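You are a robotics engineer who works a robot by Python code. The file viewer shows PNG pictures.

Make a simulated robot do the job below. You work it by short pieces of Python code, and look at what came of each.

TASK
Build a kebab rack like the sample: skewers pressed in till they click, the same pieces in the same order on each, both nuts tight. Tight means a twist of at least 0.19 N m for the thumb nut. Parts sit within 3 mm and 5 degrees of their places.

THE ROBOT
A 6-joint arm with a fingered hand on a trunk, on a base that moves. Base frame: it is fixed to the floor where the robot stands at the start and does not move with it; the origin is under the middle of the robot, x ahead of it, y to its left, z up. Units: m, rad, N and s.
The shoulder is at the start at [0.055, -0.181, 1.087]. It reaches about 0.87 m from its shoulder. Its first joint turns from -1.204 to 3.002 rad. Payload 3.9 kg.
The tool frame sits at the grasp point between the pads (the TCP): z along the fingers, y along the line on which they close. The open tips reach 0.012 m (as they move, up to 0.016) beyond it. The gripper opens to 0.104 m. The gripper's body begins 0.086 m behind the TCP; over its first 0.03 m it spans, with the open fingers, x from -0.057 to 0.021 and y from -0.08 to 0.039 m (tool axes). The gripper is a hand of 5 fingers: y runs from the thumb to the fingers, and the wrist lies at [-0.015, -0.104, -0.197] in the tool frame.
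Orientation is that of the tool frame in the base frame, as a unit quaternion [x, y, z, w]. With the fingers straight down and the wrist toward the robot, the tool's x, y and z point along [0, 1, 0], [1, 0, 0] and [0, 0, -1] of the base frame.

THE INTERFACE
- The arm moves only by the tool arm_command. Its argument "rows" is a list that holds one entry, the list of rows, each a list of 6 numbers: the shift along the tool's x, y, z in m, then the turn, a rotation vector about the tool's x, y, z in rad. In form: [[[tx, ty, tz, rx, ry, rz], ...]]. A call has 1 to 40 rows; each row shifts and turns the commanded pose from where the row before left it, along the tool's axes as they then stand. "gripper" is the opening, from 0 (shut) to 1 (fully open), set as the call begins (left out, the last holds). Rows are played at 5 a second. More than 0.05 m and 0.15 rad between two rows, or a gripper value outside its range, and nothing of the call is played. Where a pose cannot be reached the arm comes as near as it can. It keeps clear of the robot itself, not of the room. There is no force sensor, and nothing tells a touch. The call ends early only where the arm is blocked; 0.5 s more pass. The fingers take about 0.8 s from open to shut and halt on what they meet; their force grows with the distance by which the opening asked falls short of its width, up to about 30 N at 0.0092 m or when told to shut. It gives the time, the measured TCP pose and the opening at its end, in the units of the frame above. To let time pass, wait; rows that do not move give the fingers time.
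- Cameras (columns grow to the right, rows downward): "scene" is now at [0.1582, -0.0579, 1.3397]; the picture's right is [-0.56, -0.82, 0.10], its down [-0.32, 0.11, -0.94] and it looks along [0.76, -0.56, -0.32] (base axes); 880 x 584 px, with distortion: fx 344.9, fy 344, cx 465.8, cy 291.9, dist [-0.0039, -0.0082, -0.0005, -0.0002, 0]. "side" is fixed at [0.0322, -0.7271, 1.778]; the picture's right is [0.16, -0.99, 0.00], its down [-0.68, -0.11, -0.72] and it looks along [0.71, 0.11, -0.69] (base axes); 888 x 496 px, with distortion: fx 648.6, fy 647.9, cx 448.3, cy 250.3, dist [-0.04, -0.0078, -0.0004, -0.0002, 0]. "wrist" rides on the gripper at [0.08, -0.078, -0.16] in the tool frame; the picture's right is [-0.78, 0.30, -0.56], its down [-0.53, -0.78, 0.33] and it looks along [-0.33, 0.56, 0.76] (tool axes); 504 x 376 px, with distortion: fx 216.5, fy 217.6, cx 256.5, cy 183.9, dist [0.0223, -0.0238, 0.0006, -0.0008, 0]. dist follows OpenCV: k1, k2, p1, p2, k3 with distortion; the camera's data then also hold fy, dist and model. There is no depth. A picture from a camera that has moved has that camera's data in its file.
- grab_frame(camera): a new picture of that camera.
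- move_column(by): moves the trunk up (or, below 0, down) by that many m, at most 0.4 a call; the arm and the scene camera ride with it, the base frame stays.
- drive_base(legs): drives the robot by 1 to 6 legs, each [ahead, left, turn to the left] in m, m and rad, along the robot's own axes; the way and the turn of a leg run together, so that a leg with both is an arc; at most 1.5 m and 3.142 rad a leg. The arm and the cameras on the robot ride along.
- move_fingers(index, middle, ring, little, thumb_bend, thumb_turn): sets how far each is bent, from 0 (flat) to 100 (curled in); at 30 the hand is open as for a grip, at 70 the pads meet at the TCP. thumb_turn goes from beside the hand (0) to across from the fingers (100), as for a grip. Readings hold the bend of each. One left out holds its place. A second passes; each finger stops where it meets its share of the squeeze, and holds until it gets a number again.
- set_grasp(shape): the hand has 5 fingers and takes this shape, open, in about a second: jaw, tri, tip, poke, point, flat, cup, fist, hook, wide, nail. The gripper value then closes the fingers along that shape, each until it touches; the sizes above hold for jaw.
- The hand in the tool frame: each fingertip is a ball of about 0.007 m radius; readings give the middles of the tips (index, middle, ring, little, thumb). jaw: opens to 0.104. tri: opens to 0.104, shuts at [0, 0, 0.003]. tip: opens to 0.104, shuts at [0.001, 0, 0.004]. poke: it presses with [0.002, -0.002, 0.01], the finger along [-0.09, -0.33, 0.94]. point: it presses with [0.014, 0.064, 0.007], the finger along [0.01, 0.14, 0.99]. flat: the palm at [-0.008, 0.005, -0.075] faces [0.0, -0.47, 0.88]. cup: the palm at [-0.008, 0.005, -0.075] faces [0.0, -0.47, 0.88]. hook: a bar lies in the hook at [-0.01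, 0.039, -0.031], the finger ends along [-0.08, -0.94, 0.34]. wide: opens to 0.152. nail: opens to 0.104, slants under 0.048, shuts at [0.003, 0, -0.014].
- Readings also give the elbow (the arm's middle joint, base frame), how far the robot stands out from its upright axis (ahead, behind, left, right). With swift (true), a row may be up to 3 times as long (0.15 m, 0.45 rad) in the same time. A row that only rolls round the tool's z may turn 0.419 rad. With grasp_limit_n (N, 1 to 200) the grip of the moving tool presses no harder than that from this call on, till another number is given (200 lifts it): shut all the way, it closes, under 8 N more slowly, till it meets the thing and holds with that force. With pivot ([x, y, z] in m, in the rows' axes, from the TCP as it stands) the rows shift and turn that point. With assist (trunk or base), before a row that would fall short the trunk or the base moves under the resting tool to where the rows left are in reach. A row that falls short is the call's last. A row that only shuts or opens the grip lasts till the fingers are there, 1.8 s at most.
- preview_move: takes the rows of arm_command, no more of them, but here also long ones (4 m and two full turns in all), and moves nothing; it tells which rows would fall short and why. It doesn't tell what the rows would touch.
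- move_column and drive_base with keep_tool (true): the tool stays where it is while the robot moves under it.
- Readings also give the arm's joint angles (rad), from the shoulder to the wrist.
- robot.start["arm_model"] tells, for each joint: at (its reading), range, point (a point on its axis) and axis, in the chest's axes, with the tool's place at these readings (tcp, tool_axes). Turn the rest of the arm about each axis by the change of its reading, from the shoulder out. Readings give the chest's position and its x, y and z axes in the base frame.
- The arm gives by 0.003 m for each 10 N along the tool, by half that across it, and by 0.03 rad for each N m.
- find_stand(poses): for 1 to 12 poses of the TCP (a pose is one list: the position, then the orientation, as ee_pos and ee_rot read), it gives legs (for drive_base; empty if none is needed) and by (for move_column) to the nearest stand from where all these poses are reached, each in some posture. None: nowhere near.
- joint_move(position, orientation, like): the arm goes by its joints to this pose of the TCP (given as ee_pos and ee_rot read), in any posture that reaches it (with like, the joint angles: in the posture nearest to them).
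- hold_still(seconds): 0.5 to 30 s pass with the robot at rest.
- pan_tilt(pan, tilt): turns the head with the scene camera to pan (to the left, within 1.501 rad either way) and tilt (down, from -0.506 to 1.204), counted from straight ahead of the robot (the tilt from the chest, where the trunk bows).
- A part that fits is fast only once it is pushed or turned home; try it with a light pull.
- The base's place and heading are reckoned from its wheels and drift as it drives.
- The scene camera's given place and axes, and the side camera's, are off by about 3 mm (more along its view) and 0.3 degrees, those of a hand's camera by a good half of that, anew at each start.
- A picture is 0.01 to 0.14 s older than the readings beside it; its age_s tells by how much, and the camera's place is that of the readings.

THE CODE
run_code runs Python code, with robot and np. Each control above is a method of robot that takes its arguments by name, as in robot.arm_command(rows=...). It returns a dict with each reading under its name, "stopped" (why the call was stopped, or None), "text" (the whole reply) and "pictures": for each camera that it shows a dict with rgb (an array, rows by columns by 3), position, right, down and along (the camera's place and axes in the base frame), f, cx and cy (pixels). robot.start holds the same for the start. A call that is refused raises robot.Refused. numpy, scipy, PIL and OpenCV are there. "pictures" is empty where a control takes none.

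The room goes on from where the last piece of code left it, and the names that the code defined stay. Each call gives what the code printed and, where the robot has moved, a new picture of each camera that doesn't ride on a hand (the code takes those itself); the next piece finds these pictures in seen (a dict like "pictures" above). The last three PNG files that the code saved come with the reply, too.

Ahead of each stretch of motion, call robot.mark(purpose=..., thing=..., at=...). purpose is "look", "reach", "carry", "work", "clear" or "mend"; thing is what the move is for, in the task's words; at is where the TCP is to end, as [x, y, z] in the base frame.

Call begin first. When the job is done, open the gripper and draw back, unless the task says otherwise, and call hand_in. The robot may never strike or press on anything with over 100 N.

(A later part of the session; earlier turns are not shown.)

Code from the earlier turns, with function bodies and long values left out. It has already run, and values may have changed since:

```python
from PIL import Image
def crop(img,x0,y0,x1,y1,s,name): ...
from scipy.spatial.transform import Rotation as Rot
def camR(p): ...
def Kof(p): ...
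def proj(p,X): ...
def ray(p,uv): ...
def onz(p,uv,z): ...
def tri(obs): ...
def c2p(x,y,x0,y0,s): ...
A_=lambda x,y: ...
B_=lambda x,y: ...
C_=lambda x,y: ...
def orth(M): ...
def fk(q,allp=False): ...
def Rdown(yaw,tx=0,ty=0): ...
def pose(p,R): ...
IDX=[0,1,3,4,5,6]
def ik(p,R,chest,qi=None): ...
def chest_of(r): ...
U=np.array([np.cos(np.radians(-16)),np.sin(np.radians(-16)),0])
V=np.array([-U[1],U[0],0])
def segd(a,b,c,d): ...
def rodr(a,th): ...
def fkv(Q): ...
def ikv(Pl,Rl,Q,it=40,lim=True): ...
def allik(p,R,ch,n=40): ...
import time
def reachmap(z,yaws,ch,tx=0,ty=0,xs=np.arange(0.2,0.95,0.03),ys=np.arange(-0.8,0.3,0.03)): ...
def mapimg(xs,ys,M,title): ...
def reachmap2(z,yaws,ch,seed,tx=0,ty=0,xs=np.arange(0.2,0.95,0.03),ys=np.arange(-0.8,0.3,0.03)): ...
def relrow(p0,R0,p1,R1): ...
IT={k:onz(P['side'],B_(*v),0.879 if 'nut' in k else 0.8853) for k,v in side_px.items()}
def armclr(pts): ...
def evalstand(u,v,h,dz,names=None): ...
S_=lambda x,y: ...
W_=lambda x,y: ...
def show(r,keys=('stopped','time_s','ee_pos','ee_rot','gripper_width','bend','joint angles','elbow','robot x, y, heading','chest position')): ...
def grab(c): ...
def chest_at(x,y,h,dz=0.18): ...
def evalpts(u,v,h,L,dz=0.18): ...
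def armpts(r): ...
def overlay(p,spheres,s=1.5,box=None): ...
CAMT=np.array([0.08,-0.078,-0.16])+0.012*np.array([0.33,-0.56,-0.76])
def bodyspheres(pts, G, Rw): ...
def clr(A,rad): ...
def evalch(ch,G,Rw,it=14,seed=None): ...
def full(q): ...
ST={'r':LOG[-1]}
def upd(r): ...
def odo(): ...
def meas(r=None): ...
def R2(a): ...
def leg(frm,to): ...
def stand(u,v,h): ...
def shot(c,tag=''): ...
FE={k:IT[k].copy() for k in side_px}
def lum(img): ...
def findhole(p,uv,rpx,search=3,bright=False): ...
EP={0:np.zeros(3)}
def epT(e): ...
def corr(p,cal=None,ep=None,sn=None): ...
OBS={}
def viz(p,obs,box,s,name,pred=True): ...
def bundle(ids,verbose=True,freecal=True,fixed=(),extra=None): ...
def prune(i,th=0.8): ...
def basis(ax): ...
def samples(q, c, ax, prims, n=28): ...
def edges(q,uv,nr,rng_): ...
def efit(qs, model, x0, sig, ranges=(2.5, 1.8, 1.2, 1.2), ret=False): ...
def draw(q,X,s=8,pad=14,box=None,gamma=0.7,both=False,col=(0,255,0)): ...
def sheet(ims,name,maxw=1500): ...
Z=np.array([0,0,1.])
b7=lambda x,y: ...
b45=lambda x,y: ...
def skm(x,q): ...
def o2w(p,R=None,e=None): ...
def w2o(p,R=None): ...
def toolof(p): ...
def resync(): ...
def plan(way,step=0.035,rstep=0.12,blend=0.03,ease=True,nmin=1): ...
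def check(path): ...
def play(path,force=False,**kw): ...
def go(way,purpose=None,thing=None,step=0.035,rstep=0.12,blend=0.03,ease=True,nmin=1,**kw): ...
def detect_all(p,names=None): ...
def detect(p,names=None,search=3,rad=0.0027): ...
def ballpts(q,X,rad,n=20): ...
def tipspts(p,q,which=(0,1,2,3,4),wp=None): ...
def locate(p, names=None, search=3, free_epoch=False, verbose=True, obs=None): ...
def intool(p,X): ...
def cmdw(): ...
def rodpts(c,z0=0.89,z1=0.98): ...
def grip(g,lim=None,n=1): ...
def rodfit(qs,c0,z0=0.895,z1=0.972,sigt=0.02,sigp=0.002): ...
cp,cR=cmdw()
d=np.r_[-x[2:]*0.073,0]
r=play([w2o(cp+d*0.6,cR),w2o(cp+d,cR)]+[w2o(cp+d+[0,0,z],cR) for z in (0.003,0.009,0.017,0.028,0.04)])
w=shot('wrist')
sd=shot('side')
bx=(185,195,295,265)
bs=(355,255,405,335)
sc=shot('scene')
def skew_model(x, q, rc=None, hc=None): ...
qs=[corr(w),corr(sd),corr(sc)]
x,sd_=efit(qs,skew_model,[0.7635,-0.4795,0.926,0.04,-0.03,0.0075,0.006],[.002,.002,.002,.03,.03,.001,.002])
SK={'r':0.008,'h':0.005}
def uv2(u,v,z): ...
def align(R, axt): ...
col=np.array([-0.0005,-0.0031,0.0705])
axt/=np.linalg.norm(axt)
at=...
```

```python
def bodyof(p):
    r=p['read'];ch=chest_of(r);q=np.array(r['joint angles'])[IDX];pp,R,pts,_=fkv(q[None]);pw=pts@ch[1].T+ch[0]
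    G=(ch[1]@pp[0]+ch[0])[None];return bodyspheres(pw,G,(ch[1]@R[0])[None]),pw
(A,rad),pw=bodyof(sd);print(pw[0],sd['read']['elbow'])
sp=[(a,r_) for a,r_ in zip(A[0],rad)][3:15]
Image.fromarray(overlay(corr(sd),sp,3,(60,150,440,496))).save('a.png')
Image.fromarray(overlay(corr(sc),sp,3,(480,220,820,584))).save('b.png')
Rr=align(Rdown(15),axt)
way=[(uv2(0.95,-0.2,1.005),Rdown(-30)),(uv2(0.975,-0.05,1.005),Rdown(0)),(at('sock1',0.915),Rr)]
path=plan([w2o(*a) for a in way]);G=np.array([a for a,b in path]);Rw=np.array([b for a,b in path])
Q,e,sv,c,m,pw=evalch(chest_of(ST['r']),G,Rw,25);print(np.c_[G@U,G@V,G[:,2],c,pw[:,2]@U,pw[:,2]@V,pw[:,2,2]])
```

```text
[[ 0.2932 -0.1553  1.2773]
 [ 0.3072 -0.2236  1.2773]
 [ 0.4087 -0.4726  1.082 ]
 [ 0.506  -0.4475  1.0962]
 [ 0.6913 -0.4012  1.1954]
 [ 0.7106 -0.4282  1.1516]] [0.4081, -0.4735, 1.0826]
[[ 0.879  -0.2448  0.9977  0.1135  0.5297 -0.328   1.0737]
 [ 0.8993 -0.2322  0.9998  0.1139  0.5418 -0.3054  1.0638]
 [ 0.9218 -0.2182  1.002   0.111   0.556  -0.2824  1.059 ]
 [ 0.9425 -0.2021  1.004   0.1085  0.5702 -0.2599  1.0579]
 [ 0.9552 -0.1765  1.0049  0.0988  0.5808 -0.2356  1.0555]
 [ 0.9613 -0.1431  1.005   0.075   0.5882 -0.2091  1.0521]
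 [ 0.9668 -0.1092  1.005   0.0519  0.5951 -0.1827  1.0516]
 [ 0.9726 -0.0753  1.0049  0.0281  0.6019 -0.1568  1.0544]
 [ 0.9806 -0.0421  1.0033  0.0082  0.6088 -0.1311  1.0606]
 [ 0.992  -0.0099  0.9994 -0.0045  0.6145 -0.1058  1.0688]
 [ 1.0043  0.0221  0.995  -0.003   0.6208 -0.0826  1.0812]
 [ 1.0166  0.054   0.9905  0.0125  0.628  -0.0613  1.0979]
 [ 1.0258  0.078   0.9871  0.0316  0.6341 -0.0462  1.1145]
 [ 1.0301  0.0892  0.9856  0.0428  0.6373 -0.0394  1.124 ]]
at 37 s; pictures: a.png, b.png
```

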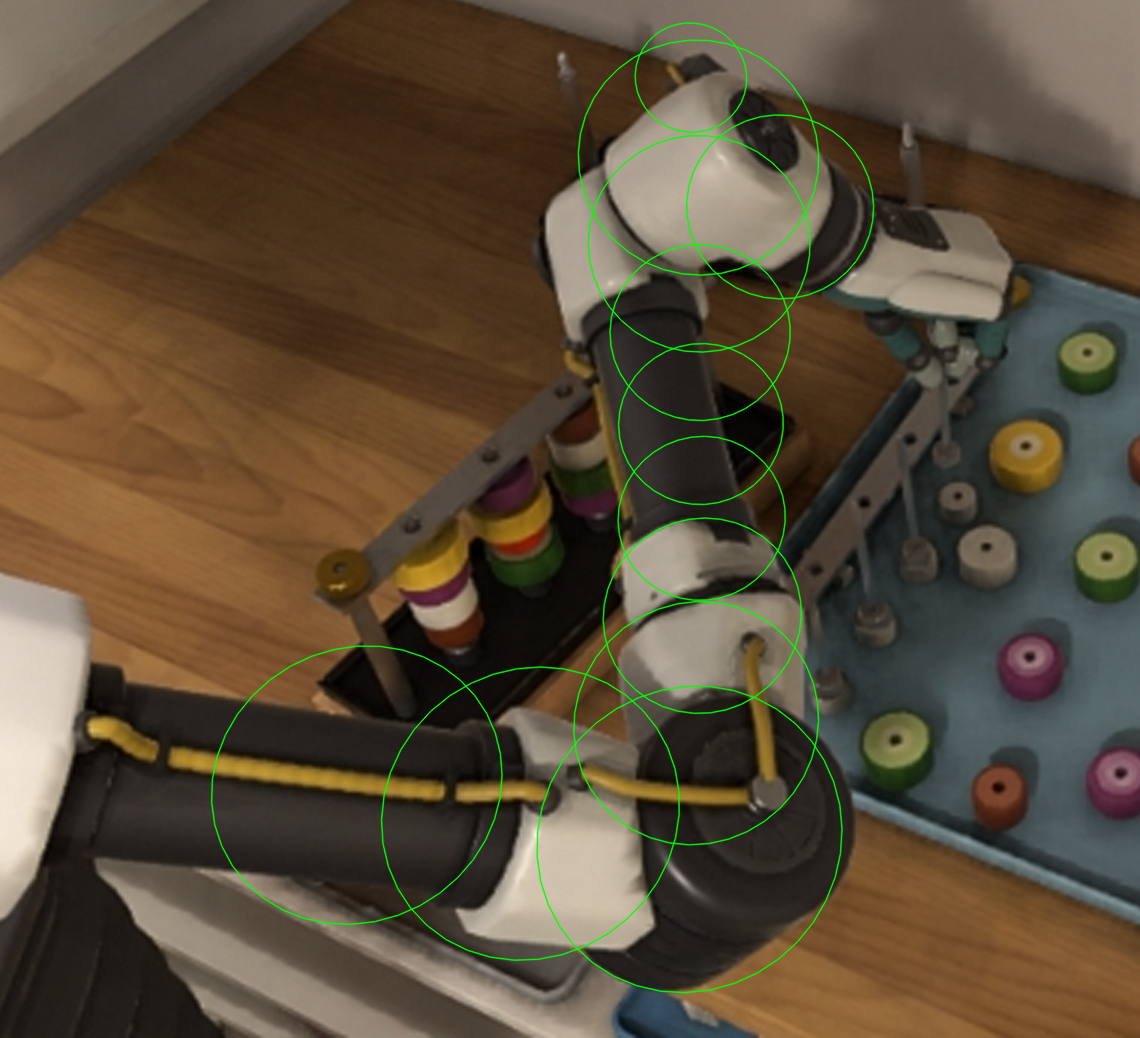

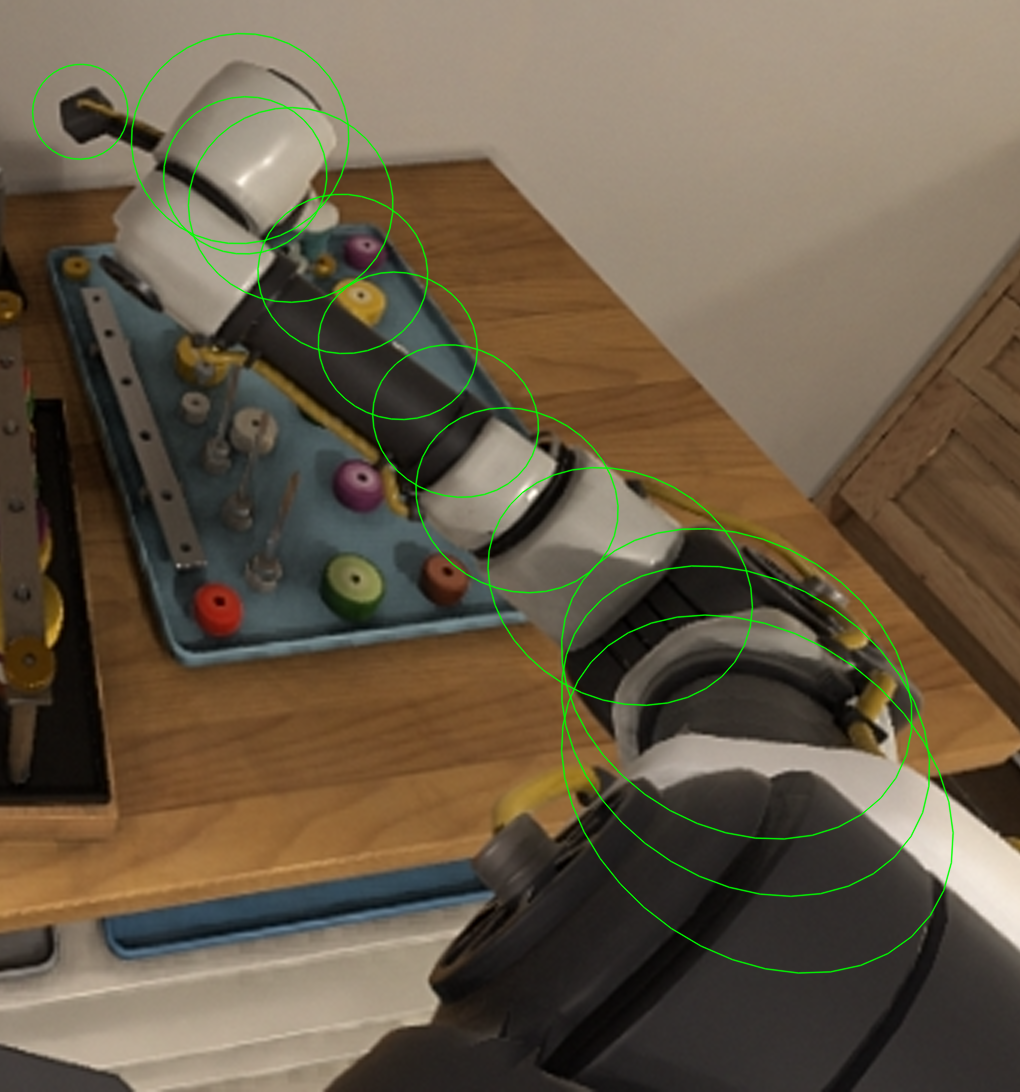

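```python
r_=sd['read'];ch=chest_of(r_);pp,R,pts,axs=fkv(np.array(r_['joint angles'])[IDX][None]);print(ch[1]@axs[0,4], ch[1]@axs[0,2])
print(tri([(corr(sd),c2p(545,250,60,150,3)),(corr(sc),c2p(130,283,480,220,3))])[0]-(ch[1]@pts[0,4]+ch[0]))
def bodyspheres(pts,G,Rw):
    t=np.linspace(0,1,6)[None,:,None]
    a6=np.cross(pts[:,4]-pts[:,3],pts[:,5]-pts[:,4]);a6/=np.linalg.norm(a6,axis=1)[:,None]+1e-9;a6*=BSG
    ua=pts[:,1][:,None]*(1-t)+pts[:,2][:,None]*t
    fa=pts[:,3][:,None]*(1-t)+(pts[:,4]+0.04*a6)[:,None]*t
    hs=np.array([CAMT,[0.045,-0.085,-0.17],[-0.015,-0.04,-0.125],[-0.015,-0.005,-0.10],[-0.015,0.025,-0.08]])
    H=G[:,None]+np.einsum('nij,kj->nki',Rw,hs)
    A=np.concatenate([ua,((pts[:,2]+pts[:,3])/2)[:,None],fa,pts[:,4:6],H],1)
    rad=np.r_[0.055,0.05,0.045,0.045,0.05,0.06,0.048,0.04,0.034,0.034,0.034,0.042,0.044,0.05,0.042,0.025,0.018,0.045,0.043,0.04]
    return A,rad
pw=pts@ch[1].T+ch[0];print(np.cross(pw[0,4]-pw[0,3],pw[0,5]-pw[0,4]))
```

```text
[ 0.218  -0.7836  0.5817] [ 0.0417 -0.6059  0.7945]
[-0.0292  0.0765 -0.047 ]
[ 0.0007  0.01   -0.0059]
at 37 s; pictures: none, as the robot has not moved
```

```python
def bodyspheres(pts,G,Rw):
    t=np.linspace(0,1,6)[None,:,None]
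    a6=np.cross(pts[:,4]-pts[:,3],pts[:,5]-pts[:,4]);a6/=np.linalg.norm(a6,axis=1)[:,None]+1e-9
    ua=pts[:,1][:,None]*(1-t)+pts[:,2][:,None]*t
    fa=pts[:,3][:,None]*(1-t)+(pts[:,4]+0.035*a6)[:,None]*t
    hs=np.array([CAMT,[0.045,-0.085,-0.17],[-0.015,-0.04,-0.125],[-0.015,-0.005,-0.10],[-0.015,0.025,-0.08]])
    H=G[:,None]+np.einsum('nij,kj->nki',Rw,hs)
    A=np.concatenate([ua,((pts[:,2]+pts[:,3])/2)[:,None],fa,(pts[:,4]+0.062*a6)[:,None],pts[:,4:6],H],1)
    rad=np.r_[0.055,0.05,0.045,0.045,0.05,0.06,0.048,0.04,0.034,0.034,0.034,0.042,0.044,0.042,0.05,0.042,0.025,0.018,0.045,0.043,0.04]
    return A,rad
def check(path):
    ch=chest_of(ST['r']);G=np.array([a for a,b in path]);Rw=np.array([b for a,b in path])
    Q,e,sv,c,m,pw=evalch(ch,G,Rw,25,np.array(ST['r']['joint angles'])[IDX])
    Rz,t=epT(EP[max(EP)]);c=clr(*bodyspheres(pw@Rz.T+t,G@Rz.T+t,Rz@Rw))
    return dict(err=round(float(e.max()),4),sv=round(float(sv.min()),3),clr=round(float(c.min()),3),lim=round(float(m.min()),2),dq=round(float(np.abs(np.diff(np.vstack([np.array(ST['r']['joint angles'])[IDX],Q]),axis=0)).max()),2))
for yaw in (5,15):
    Rr=align(Rdown(yaw),axt)
    way=[(uv2(0.95,-0.2,1.01),Rdown(-30)),(uv2(0.995,-0.1,1.02),Rdown(0)),(uv2(1.025,-0.02,1.02),Rr),(at('sock1',0.945),Rr),(at('sock1',0.918),Rr)]
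    print(yaw,check(plan([w2o(*a) for a in way])))
    for s in('sock1','sock2','sock3','sock4'): print('  ',s,[check([w2o(np.r_[FE[s][:2],z],Rdown(yaw))])['clr'] for z in (1.02,0.96,0.93,0.90)])
```

```text
5 {'err': 0.0, 'sv': 0.042, 'clr': 0.02, 'lim': 0.28, 'dq': 0.17}
   sock1 [0.069, 0.053, 0.051, 0.055]
   sock2 [0.054, 0.035, 0.03, 0.032]
   sock3 [0.055, 0.036, 0.031, 0.03]
   sock4 [0.058, 0.052, 0.047, 0.038]
15 {'err': 0.0, 'sv': 0.042, 'clr': 0.034, 'lim': 0.28, 'dq': 0.17}
   sock1 [0.063, 0.061, 0.061, 0.055]
   sock2 [0.058, 0.047, 0.044, 0.049]
   sock3 [0.053, 0.052, 0.049, 0.044]
   sock4 [0.049, 0.068, 0.063, 0.052]
at 37 s; pictures: none, as the robot has not moved
```

```python
r=go(way,'carry','skewer',step=0.03)
w=shot('wrist');locate(w);sd=shot('side');sc=shot('scene');show(r,('bend','fingertips','joint angles'))
viz(w,OBS[w['i']],(100,130,400,376),4,'a.png')
tp,tR=toolof(w);c=tp+tR@col
sheet([draw(corr(p),[c,FE['sock1'],tp],9,25,both=True) for p in (sd,sc)],'b.png',1200)
```

```text
t=41.6 rows=17 {'err': 0.0, 'sv': 0.042, 'clr': 0.033, 'lim': 0.28, 'dq': 0.17} world [ 1.0147 -0.1975  0.9876] err mm [ 1.5  0.8 -1. ] mrad [-3. -3. -3.] w 0.0001
shot 28: n=4 med=0.20 sn [ 0.1  5.6 -1.9 -2.1 -0.2 -0.7] ep [-1.3  1.1 -1.6] out []
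bend: [67.0, 97.0, 99.0, 100.0, 70.0, 100.0]; fingertips: [[0.0016, 0.0074, 0.0039], [-0.0087, -0.004, -0.0543], [-0.0252, -0.0063, -0.0608], [-0.037, -0.007, -0.0657], [-0.0004, -0.0074, 0.004]]; joint angles: [1.002, 0.145, 0.0, 0.901, 0.206, -1.189, -0.152]
at 42 s; pictures: scene, side, a.png, b.png
```

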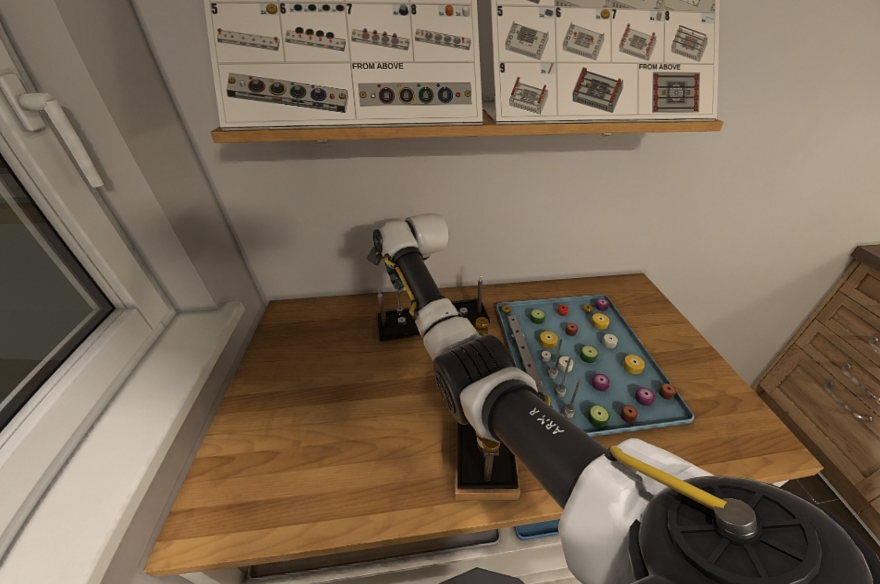

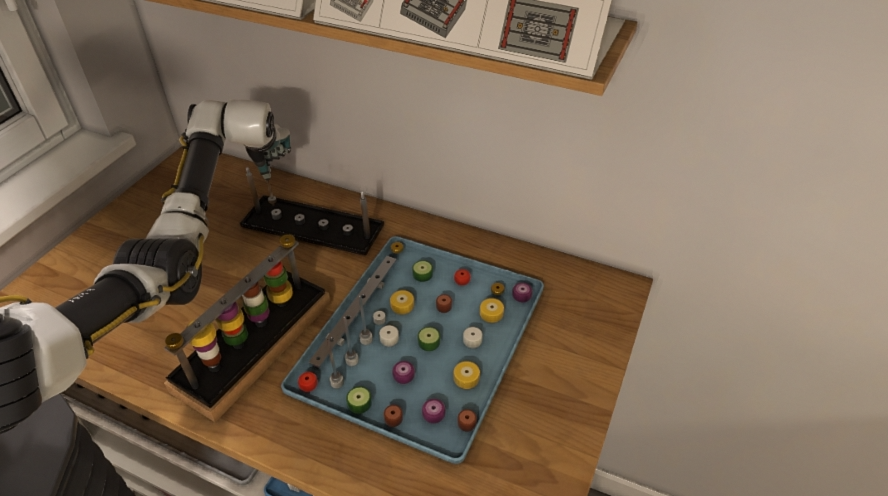

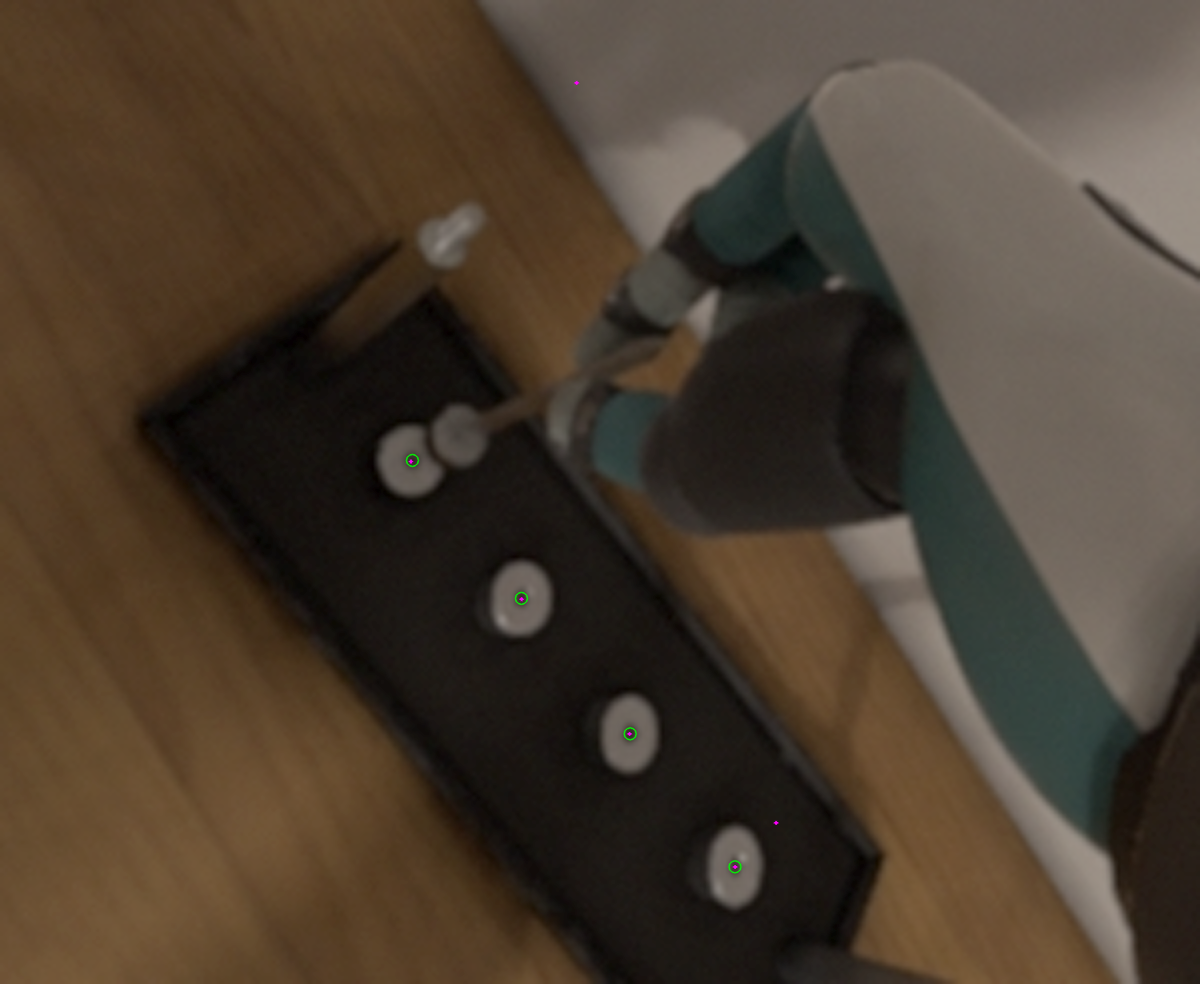

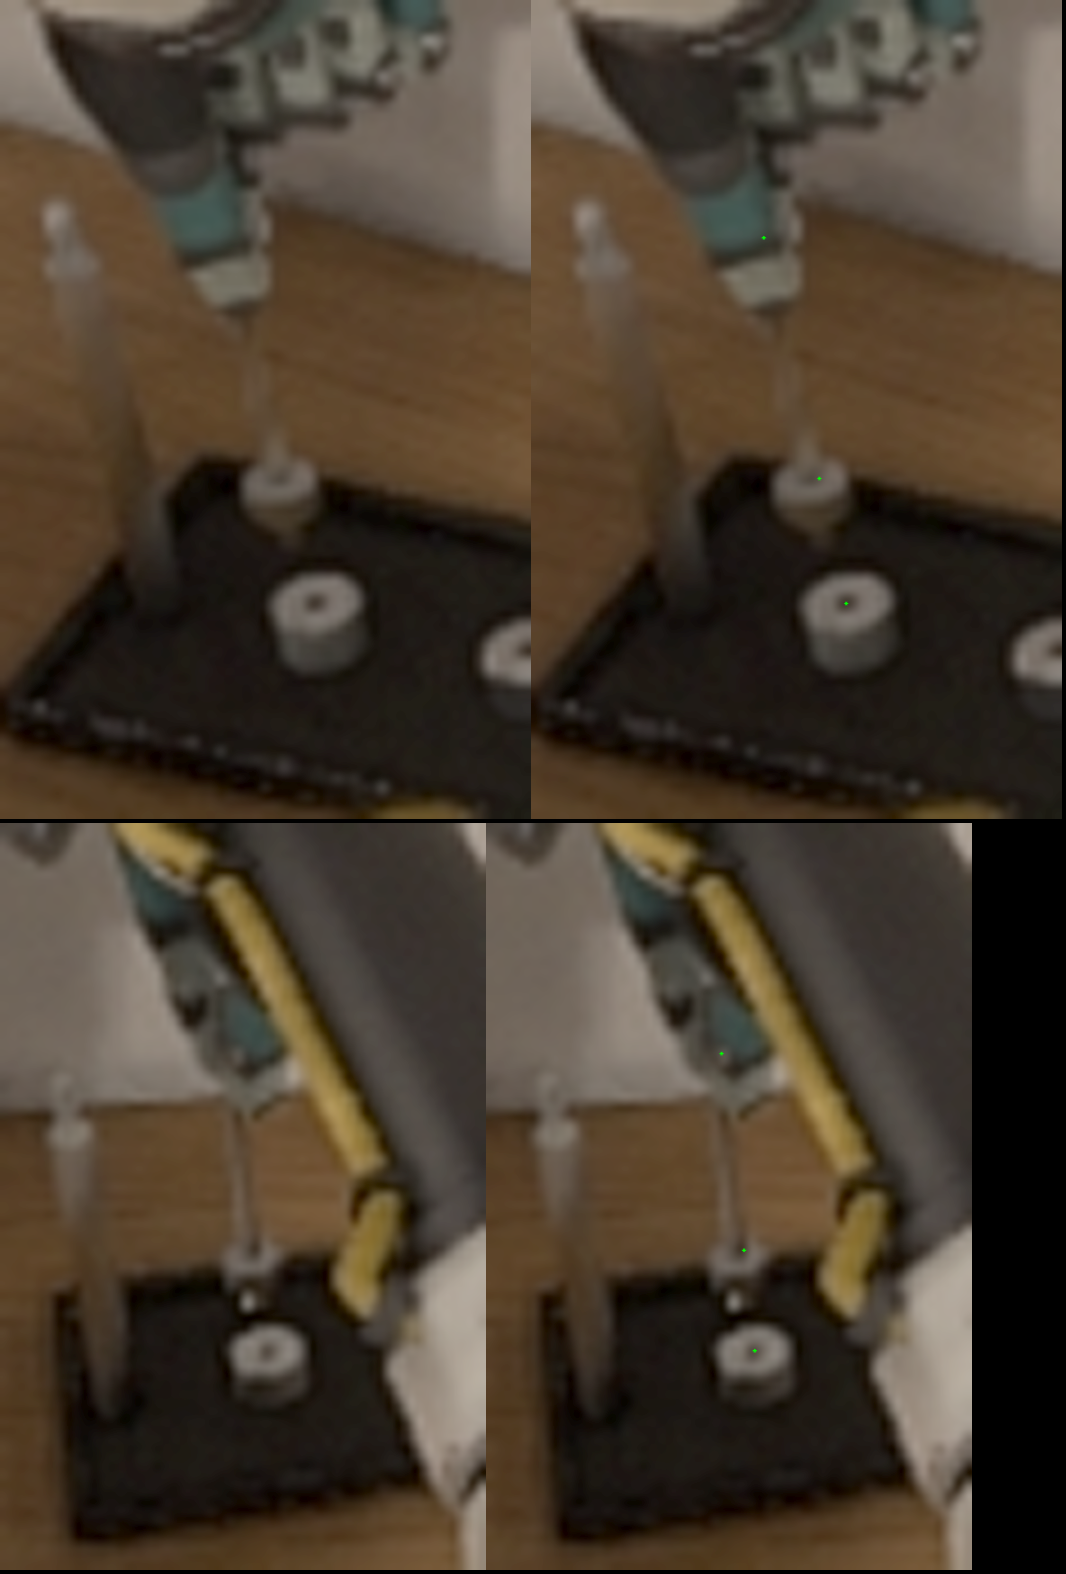

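```python
OBS[sc['i']]={k:v for k,v in detect(sc,search=1.5).items() if 'sock' not in k};prune(sc['i'],1.2)
OBS[sc['i']].update(detect(sc,['sock1'],search=1.0))
BIDS=[0,1,2,3,6,7,8,9,11,17,19,21,25,w['i'],sc['i']]
t=time.time();cv=bundle(BIDS);print(time.time()-t)
for k in ('sock1','sock2','sock3','sock4','yellowL','nutA'): print(k,FE[k],cv[k]*1e3)
```

```text
side [ 1.5831  0.5773 -3.6698 -2.0477 -1.5322  0.4143] +- [1.3303 1.4992 1.4752 1.6254 1.6679 2.0195]
scene [-1.2818  0.9703  3.829  -1.823   3.213   1.1364] +- [1.3682 1.5978 1.2751 1.1359 1.3583 1.3025]
wrist [-1.7423 -2.288   0.2092  0.1886 -1.1278 -2.6184] +- [1.4209 1.2729 1.322  0.9497 0.7473 1.3026]
ep 1 [-1.7344  0.8524 -1.357 ] +- [1.0445 0.8258 1.1584]
0 side 27 med 0.07 [0. 0. 0. 0. 0. 0.] []
1 scene 19 med 0.17 [-0.4  0.4  0.8  0.1 -0.   0. ] []
2 scene 22 med 0.13 [ 0.5  0.4 -0.1 -0.1  0.2 -0. ] []
3 scene 10 med 0.21 [-0.3  0.8  0.6 -0.   0.1 -0. ] []
6 wrist 22 med 0.08 [-1.2 -0.1  0.3 -0.1 -0.3  0.1] []
7 wrist 15 med 0.09 [-1.5 -2.6 -0.2  0.7 -0.   0.9] []
8 scene 18 med 0.17 [ 0.  -0.7 -0.6  0.1 -0.1 -0.1] ['greenM']
9 wrist 13 med 0.07 [ 0.3  0.3 -0.1 -0.3  0.1 -0. ] ['whiteL']
11 wrist 10 med 0.1 [-0.4  0.2  0.5 -0.  -0.1  0.3] []
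17 wrist 13 med 0.07 [ 0.7  1.6  2.2 -0.1 -0.6 -0.7] []
19 wrist 13 med 0.08 [ 1.2 -0.7 -0.3  0.5  0.4 -0.1] []
21 wrist 10 med 0.1 [ 0.   0.4 -1.4 -0.3  0.6 -0.1] []
25 wrist 13 med 0.06 [-0.6 -0.5 -0.5  0.  -0.2 -0.1] []
28 wrist 4 med 0.09 [ 0.1  1.3 -0.2 -0.5 -0.  -0.2] []
30 scene 18 med 0.1 [ 0.1 -0.7 -0.4 -0.1 -0.   0.1] []
2.4426002502441406
sock1 [ 1.0156 -0.195   0.8794] [1.9559 1.2895 2.0409]
sock2 [ 1.0066 -0.2502  0.8794] [1.8916 1.2804 2.0129]
sock3 [ 0.9979 -0.3054  0.8795] [1.8464 1.2983 1.9866]
sock4 [ 0.9888 -0.3605  0.8795] [1.8116 1.3329 1.9718]
yellowL [ 0.8088 -0.5137  0.8851] [1.4346 1.2766 1.8511]
nutA [ 0.9525 -0.4731  0.878 ] [1.7656 1.3729 1.9203]
at 42 s; pictures: none, as the robot has not moved
```

```python
def sockm(k,which=(-150,150)):
    return lambda x,q: samples(q,np.array([x[0],x[1],x[2]]),Z,[('c',0,x[3],'all')],n=36)
qs=[corr(w),corr(sd),corr(sc)]
xs,sds=efit(qs,sockm('sock1'),np.r_[FE['sock1'],0.010],[.001,.001,.001,.001]);print('socket',xs,sds*1e3)
def skew_model(x,q):
    c=x[:3];ax=np.array([x[3],x[4],1.]);rc=x[5] if len(x)>5 else SK['r'];hc=x[6] if len(x)>6 else SK['h']
    pr=[('s',0.014,0.045,0.002,12),('c',0,rc,(-150,150)),('c',-hc,rc,(-80,80))]
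    if q['cam']!='wrist': pr.append(('s',-0.0145,-0.012,0.002,2))
    else: pr=pr[:2]
    return samples(q,c,ax,pr,n=40)
tp,tR=toolof(w);c=tp+tR@col
x,sd_=efit(qs,skew_model,np.r_[c+[0,0.001,0],0,0,0.008,0.005],[.002,.002,.002,.03,.03,.001,.002]);print(x,sd_*1e3)
print('collar-socket',(x[:3]-xs[:3])*1e3,'in tool',intool(w,x[:3])*1e3,'pinch',intool(w,x[:3]+np.r_[x[3:5],1]*0.066)*1e3)
sheet([draw(q,np.vstack([skew_model(x,q)[0],sockm('')(xs,q)[0]]),12,7,both=True) for q in qs],'a.png',1600)
```

```text
socket [ 1.0156 -0.1948  0.8794  0.0108] [0.1539 0.0933 0.2088 0.0686]
[ 1.0148 -0.1942  0.9175  0.0234  0.0093  0.0085  0.0005] [ 0.1557  0.0835  0.2082 12.2079  5.7345  0.072   0.2781]
collar-socket [-0.807   0.6353 38.1237] in tool [ 3.3818 -3.72   70.611 ] pinch [4.9147 2.0679 4.8622]
at 42 s; pictures: a.png
```

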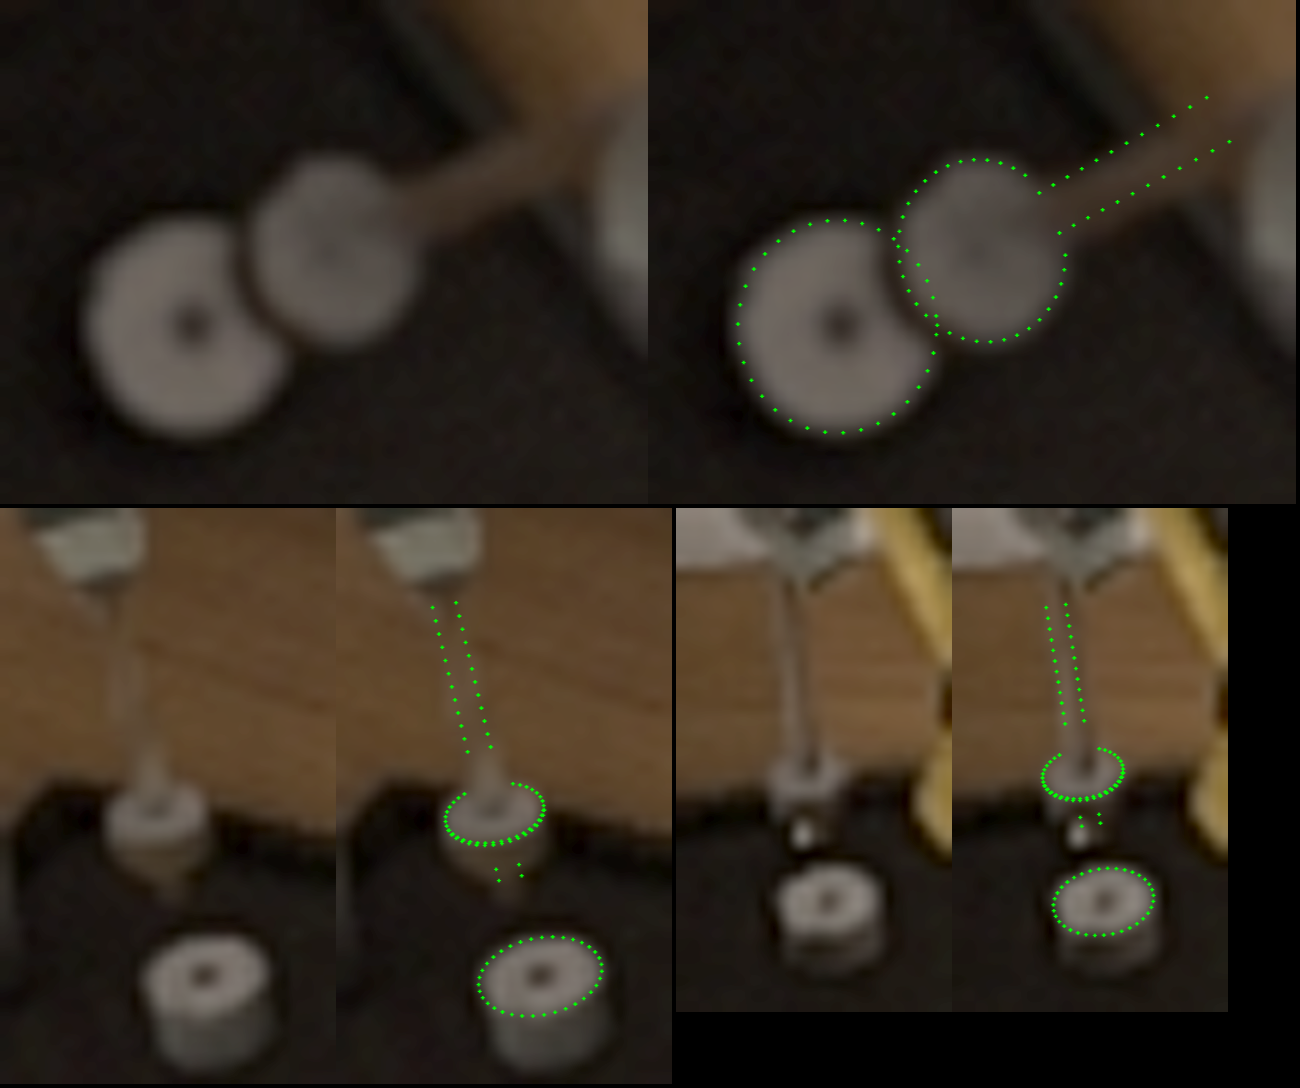

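```python
def delta_move(w,Xnow,Xwant,dR=np.eye(3)):
    # commanded pose that takes the held point Xnow to Xwant and turns the hand by dR about it
    tp,tR=toolof(w);cp,cR=cmdw()
    return cp+(np.array(Xwant)+dR@(tp-Xnow)-tp),dR@cR
def rot_to(a,b):
    a=a/np.linalg.norm(a);b=b/np.linalg.norm(b);v=np.cross(a,b);s=np.linalg.norm(v);return Rot.from_rotvec(v/max(s,1e-12)*np.arctan2(s,a@b)).as_matrix()
col=intool(w,x[:3]);PINC=np.array([0.0033,-0.0004,0.0045])
tp,tR=toolof(w);up=tR@(PINC-col);up/=np.linalg.norm(up);print('axis',up)
peg=x[:3]-0.018*up+[0,0.0002,0]
p1,R1=delta_move(w,peg,xs[:3]+[0,0,0.003],rot_to(up,Z))
r=go([(p1,R1)],'carry','skewer',step=0.008)
w=shot('wrist');locate(w,['sock2','sock3','sock4']);sd=shot('side');sc=shot('scene');locate(sc,obs={k:v for k,v in detect(sc,search=1.5).items() if 'sock' not in k})
def collar_meas(w,sd,sc,k,col,name='a.png',use=(1,1,1)):
    qs=[corr(p) for p,u in zip((w,sd,sc),use) if u];tp,tR=toolof(w);c0=tp+tR@col;up=tR@(PINC-col);up/=np.linalg.norm(up)
    def m(x,q):
        a=samples(q,x[:3],up,[('c',0,0.0085,(-150,150) if q['cam']=='wrist' else (-120,120))],n=40)
        b=samples(q,x[3:6],Z,[('c',0,0.0108,(-100,100))],n=40)
        return np.vstack([a[0],b[0]]),np.vstack([a[1],b[1]])
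    x,s=efit(qs,m,np.r_[c0,FE[k]],[.002,.002,.001,.0007,.0007,.0003],ranges=(1.8,1.3,1.0))
    print('collar-socket',((x[:3]-x[3:])*1e3).round(2),'+-',(s[:3]*1e3).round(2),'sock shift',((x[3:]-FE[k])*1e3).round(2),'col in tool',(intool(w,x[:3])*1e3).round(1),'up',up.round(3))
    sheet([draw(q,m(x,q)[0],12,11,both=True) for q in qs],name,1600)
    return x[:3],x[3:],up
c,s,up=collar_meas(w,sd,sc,'sock1',col)
```

```text
axis [-0.0067 -0.024   0.9997]
t=42.7 rows=4 {'err': 0.0, 'sv': 0.06, 'clr': 0.043, 'lim': 0.54, 'dq': 0.03} world [ 1.0151 -0.1961  0.9705] err mm [ 1.   1.4 -1. ] mrad [ 1.  3. -3.] w 0.0001
shot 31: n=3 med=0.14 sn [-1.3 -1.6 -0.4  0.5 -0.4  0.5] ep [-1.7  0.9 -1.4] out []
shot 33: n=17 med=0.10 sn [-0.2 -0.4 -0.4 -0.  -0.  -0.1] ep [-1.7  0.9 -1.4] out []
collar-socket [-0.56  0.51 21.6 ] +- [0.17 0.09 0.25] sock shift [-0.18  0.04 -0.07] col in tool [ 3.3 -3.8 69.9] up [0.006 0.002 1.   ]
at 43 s; pictures: scene, side, a.png
```

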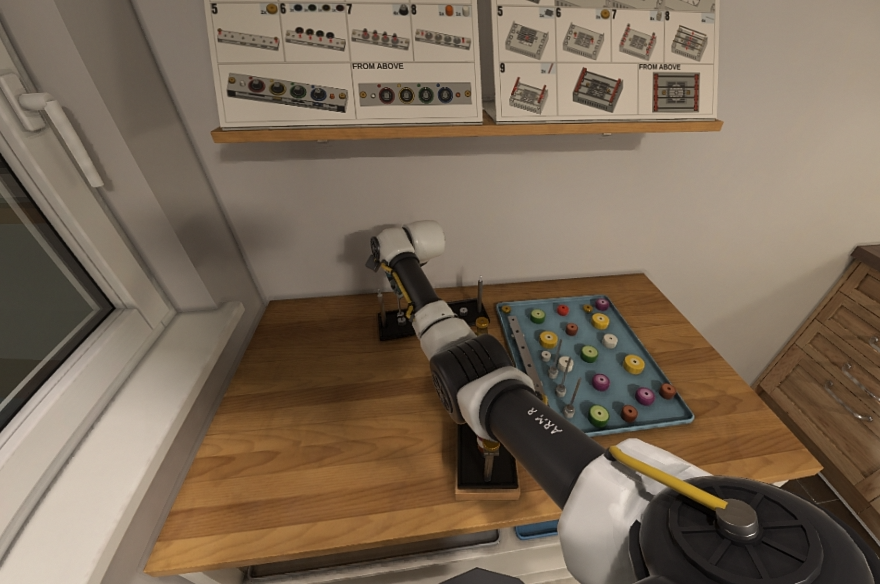

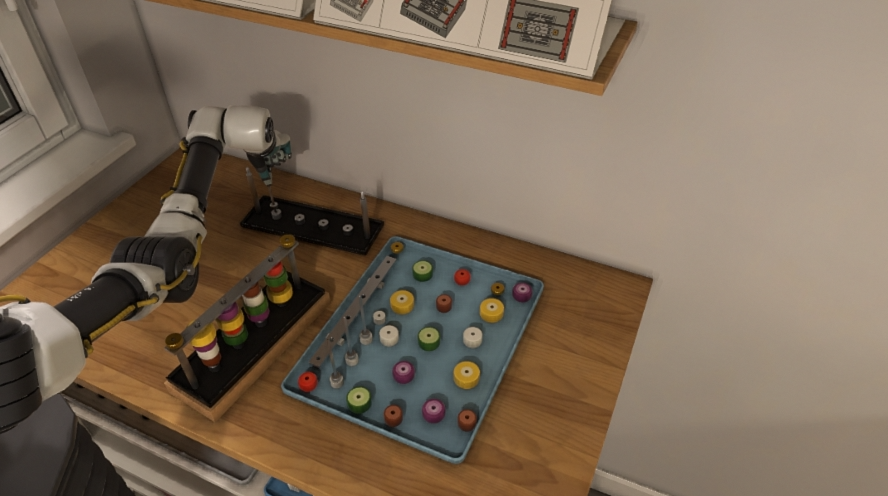

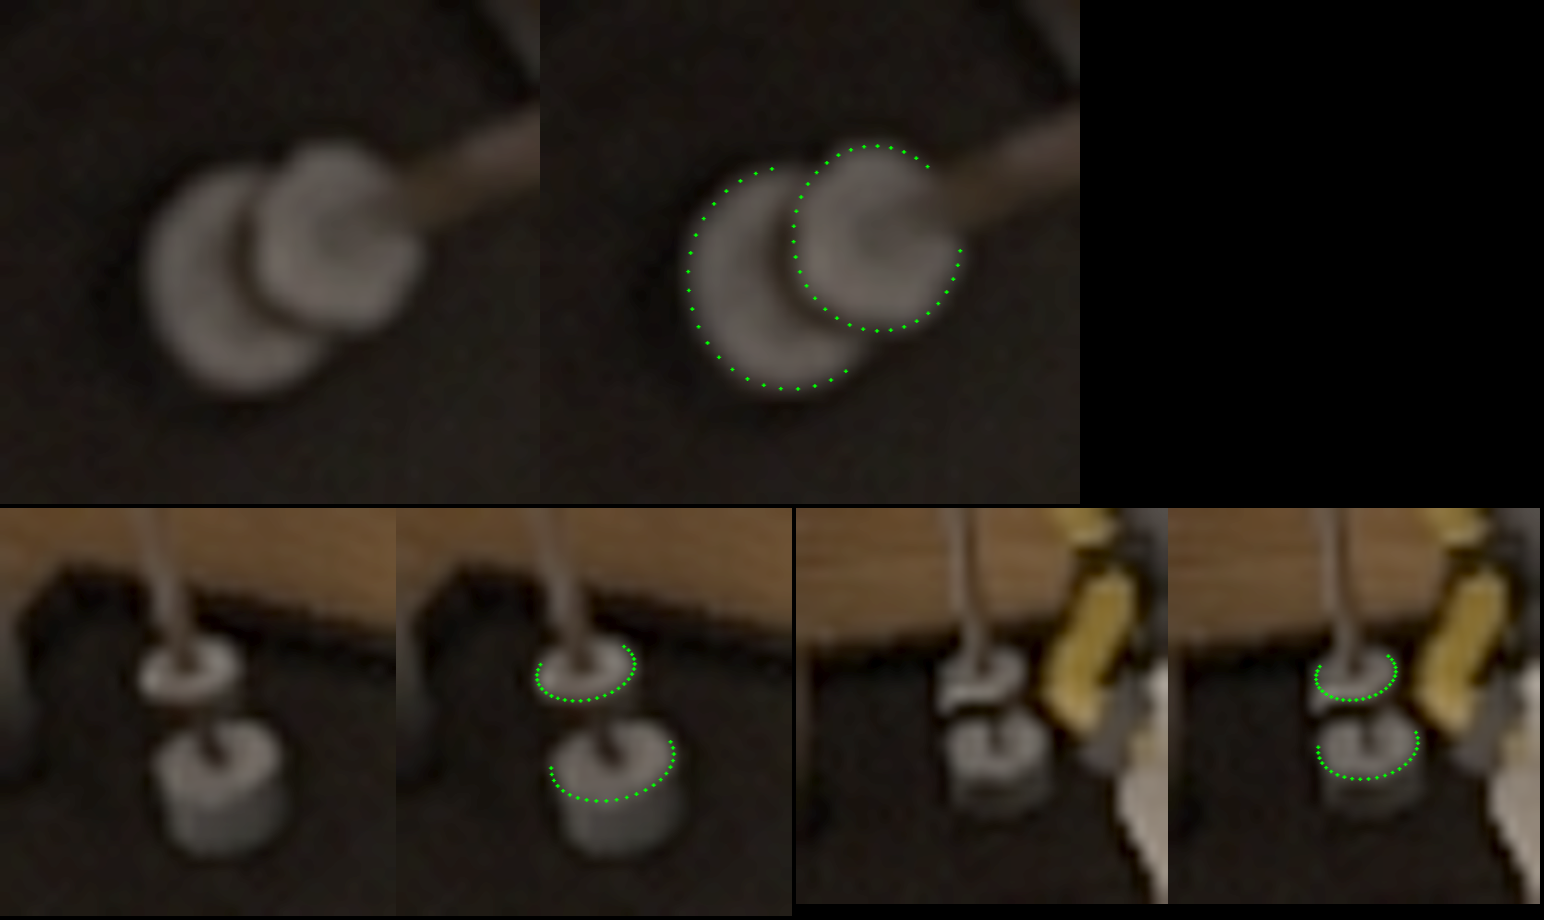

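```python
cp,cR=cmdw();d=np.r_[(s-c)[:2]+0.018*up[:2],0]
robot.mark(purpose='work',thing='skewer',at=[float(a) for a in w2o(cp+d-[0,0,0.009])])
r=play([w2o(cp+d+[0,0,z],cR) for z in (-0.0005,-0.002,-0.004,-0.0065,-0.009)])
def look3(names):
    w=shot('wrist');locate(w,names);sd=shot('side');sc=shot('scene');locate(sc,obs={k:v for k,v in detect(sc,search=1.5).items() if 'sock' not in k},verbose=False);return w,sd,sc
w,sd,sc=look3(['sock2','sock3','sock4']);show(r,('bend','fingertips'))
c,s,up=collar_meas(w,sd,sc,'sock1',col)
```

```text
t=44.2 rows=5 {'err': 0.0, 'sv': 0.058, 'clr': 0.043, 'lim': 0.54, 'dq': 0.02} world [ 1.0149 -0.1979  0.961 ] err mm [ 0.1  0.1 -1.5] mrad [ 1.  3. -3.] w 0.0001
shot 34: n=3 med=0.10 sn [-1.2 -0.2 -0.3  0.  -0.6  0.2] ep [-1.7  0.9 -1.4] out []
bend: [67.0, 97.0, 99.0, 100.0, 70.0, 100.0]; fingertips: [[0.0016, 0.0074, 0.0039], [-0.0087, -0.004, -0.0543], [-0.0252, -0.0063, -0.0608], [-0.037, -0.007, -0.0657], [-0.0004, -0.0074, 0.004]]
collar-socket [ 0.55 -0.2  12.11] +- [0.18 0.1  0.24] sock shift [ 0.2   0.05 -0.29] col in tool [ 3.3 -3.3 70.4] up [ 0.006 -0.001  1.   ]
at 44 s; pictures: scene, side, a.png
```

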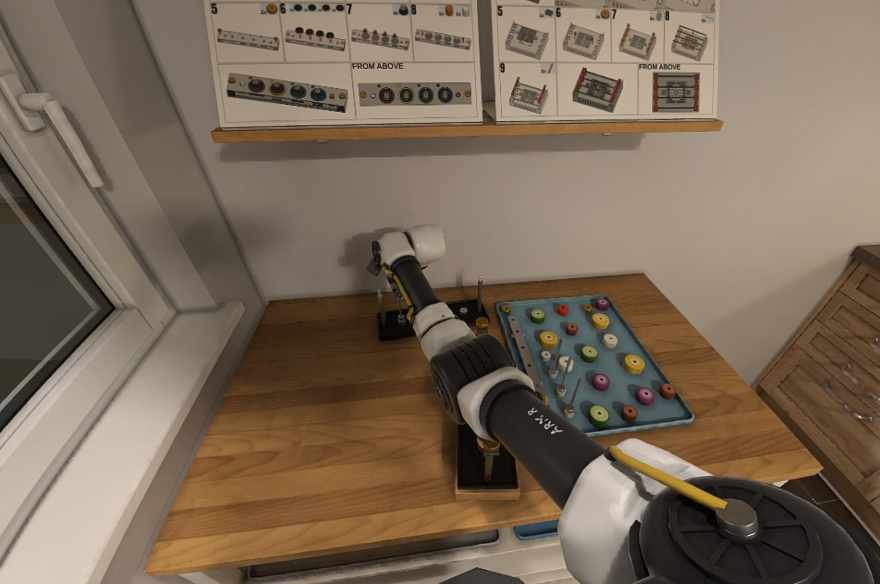

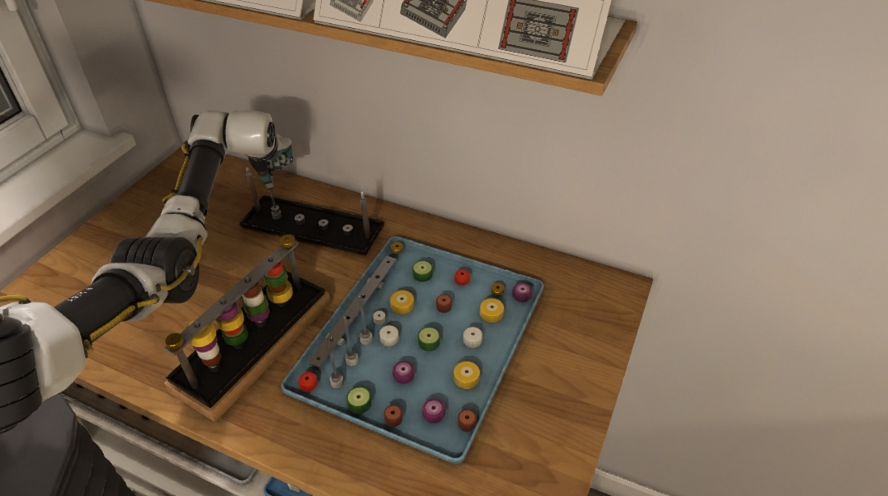

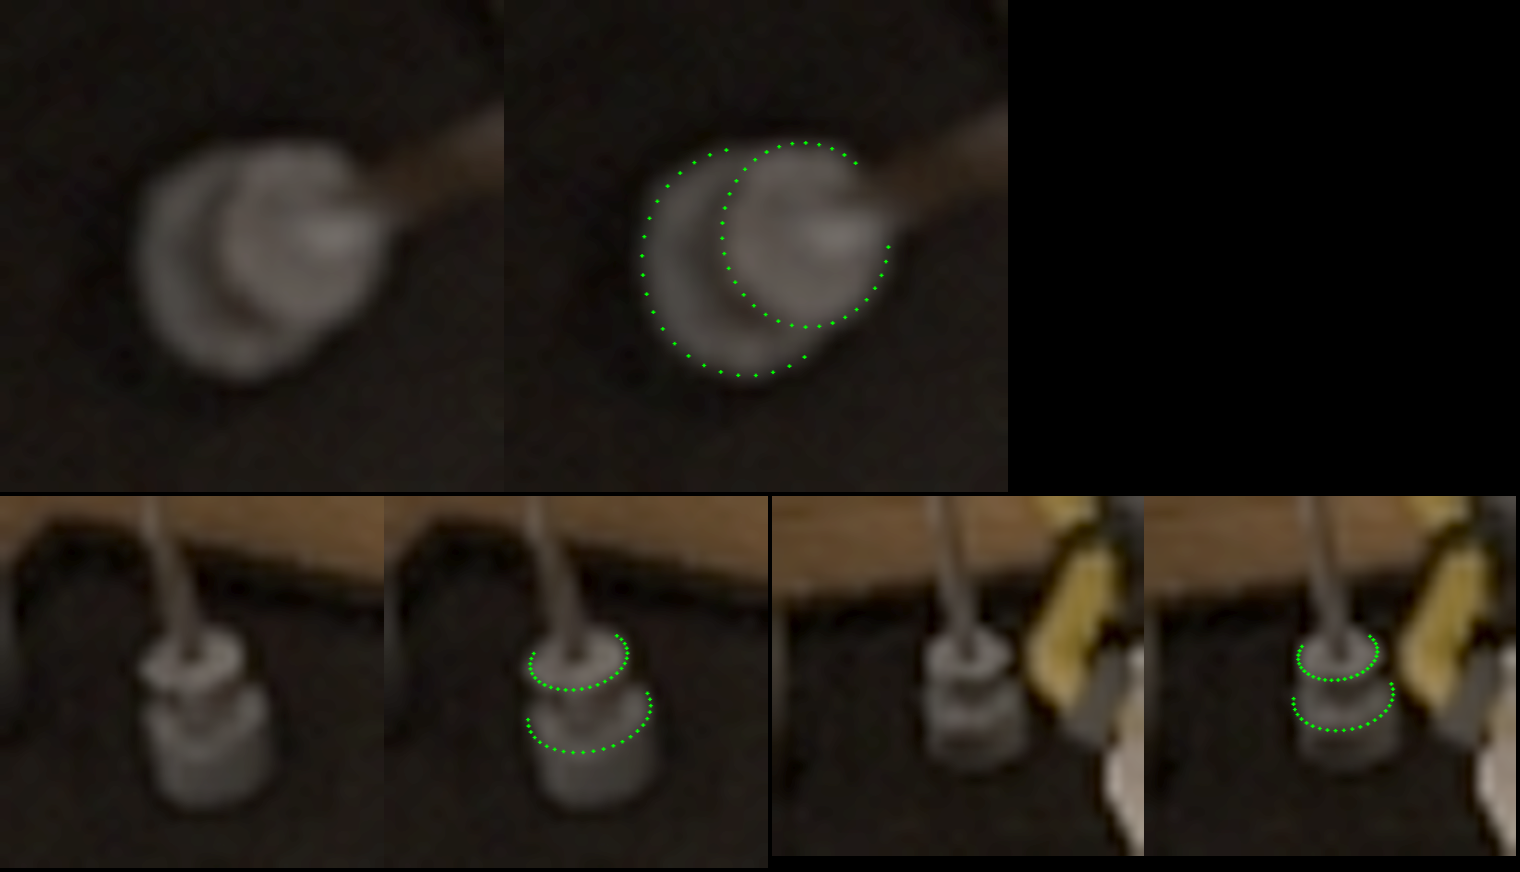

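```python
cp,cR=cmdw()
robot.mark(purpose='work',thing='skewer',at=[float(a) for a in w2o(cp-[0,0,0.01])])
r=play([w2o(cp+[0,0,z],cR) for z in (-0.002,-0.004,-0.006,-0.008,-0.01)])
w,sd,sc=look3(['sock2','sock3','sock4']);show(r,('bend','fingertips'))
tp,tR=toolof(w)
c,s,up=collar_meas(w,sd,sc,'sock1',intool(w,FE['sock1']+[0,0,0.007]))
crop(w['rgb'],190,200,290,260,9,'b.png')
```

```text
t=45.6 rows=5 {'err': 0.0, 'sv': 0.055, 'clr': 0.042, 'lim': 0.54, 'dq': 0.02} world [ 1.0163 -0.1983  0.9528] err mm [ 1.5 -0.3  0.3] mrad [ 1.  3. -3.] w 0.0001
shot 37: n=3 med=0.13 sn [-0.8 -1.   0.6  0.4 -0.3  0.2] ep [-1.7  0.9 -1.4] out []
bend: [70.0, 97.0, 99.0, 100.0, 70.0, 100.0]; fingertips: [[0.0022, 0.005, 0.0045], [-0.0087, -0.0037, -0.0534], [-0.0252, -0.0063, -0.0608], [-0.037, -0.007, -0.0657], [0.0003, -0.0044, 0.0029]]
collar-socket [0.57 0.41 8.49] +- [0.2  0.12 0.33] sock shift [ 0.03  0.28 -0.16] col in tool [ 4.6 -2.9 65. ] up [ 0.012 -0.011  1.   ]
at 46 s; pictures: scene, side, a.png, b.png
```

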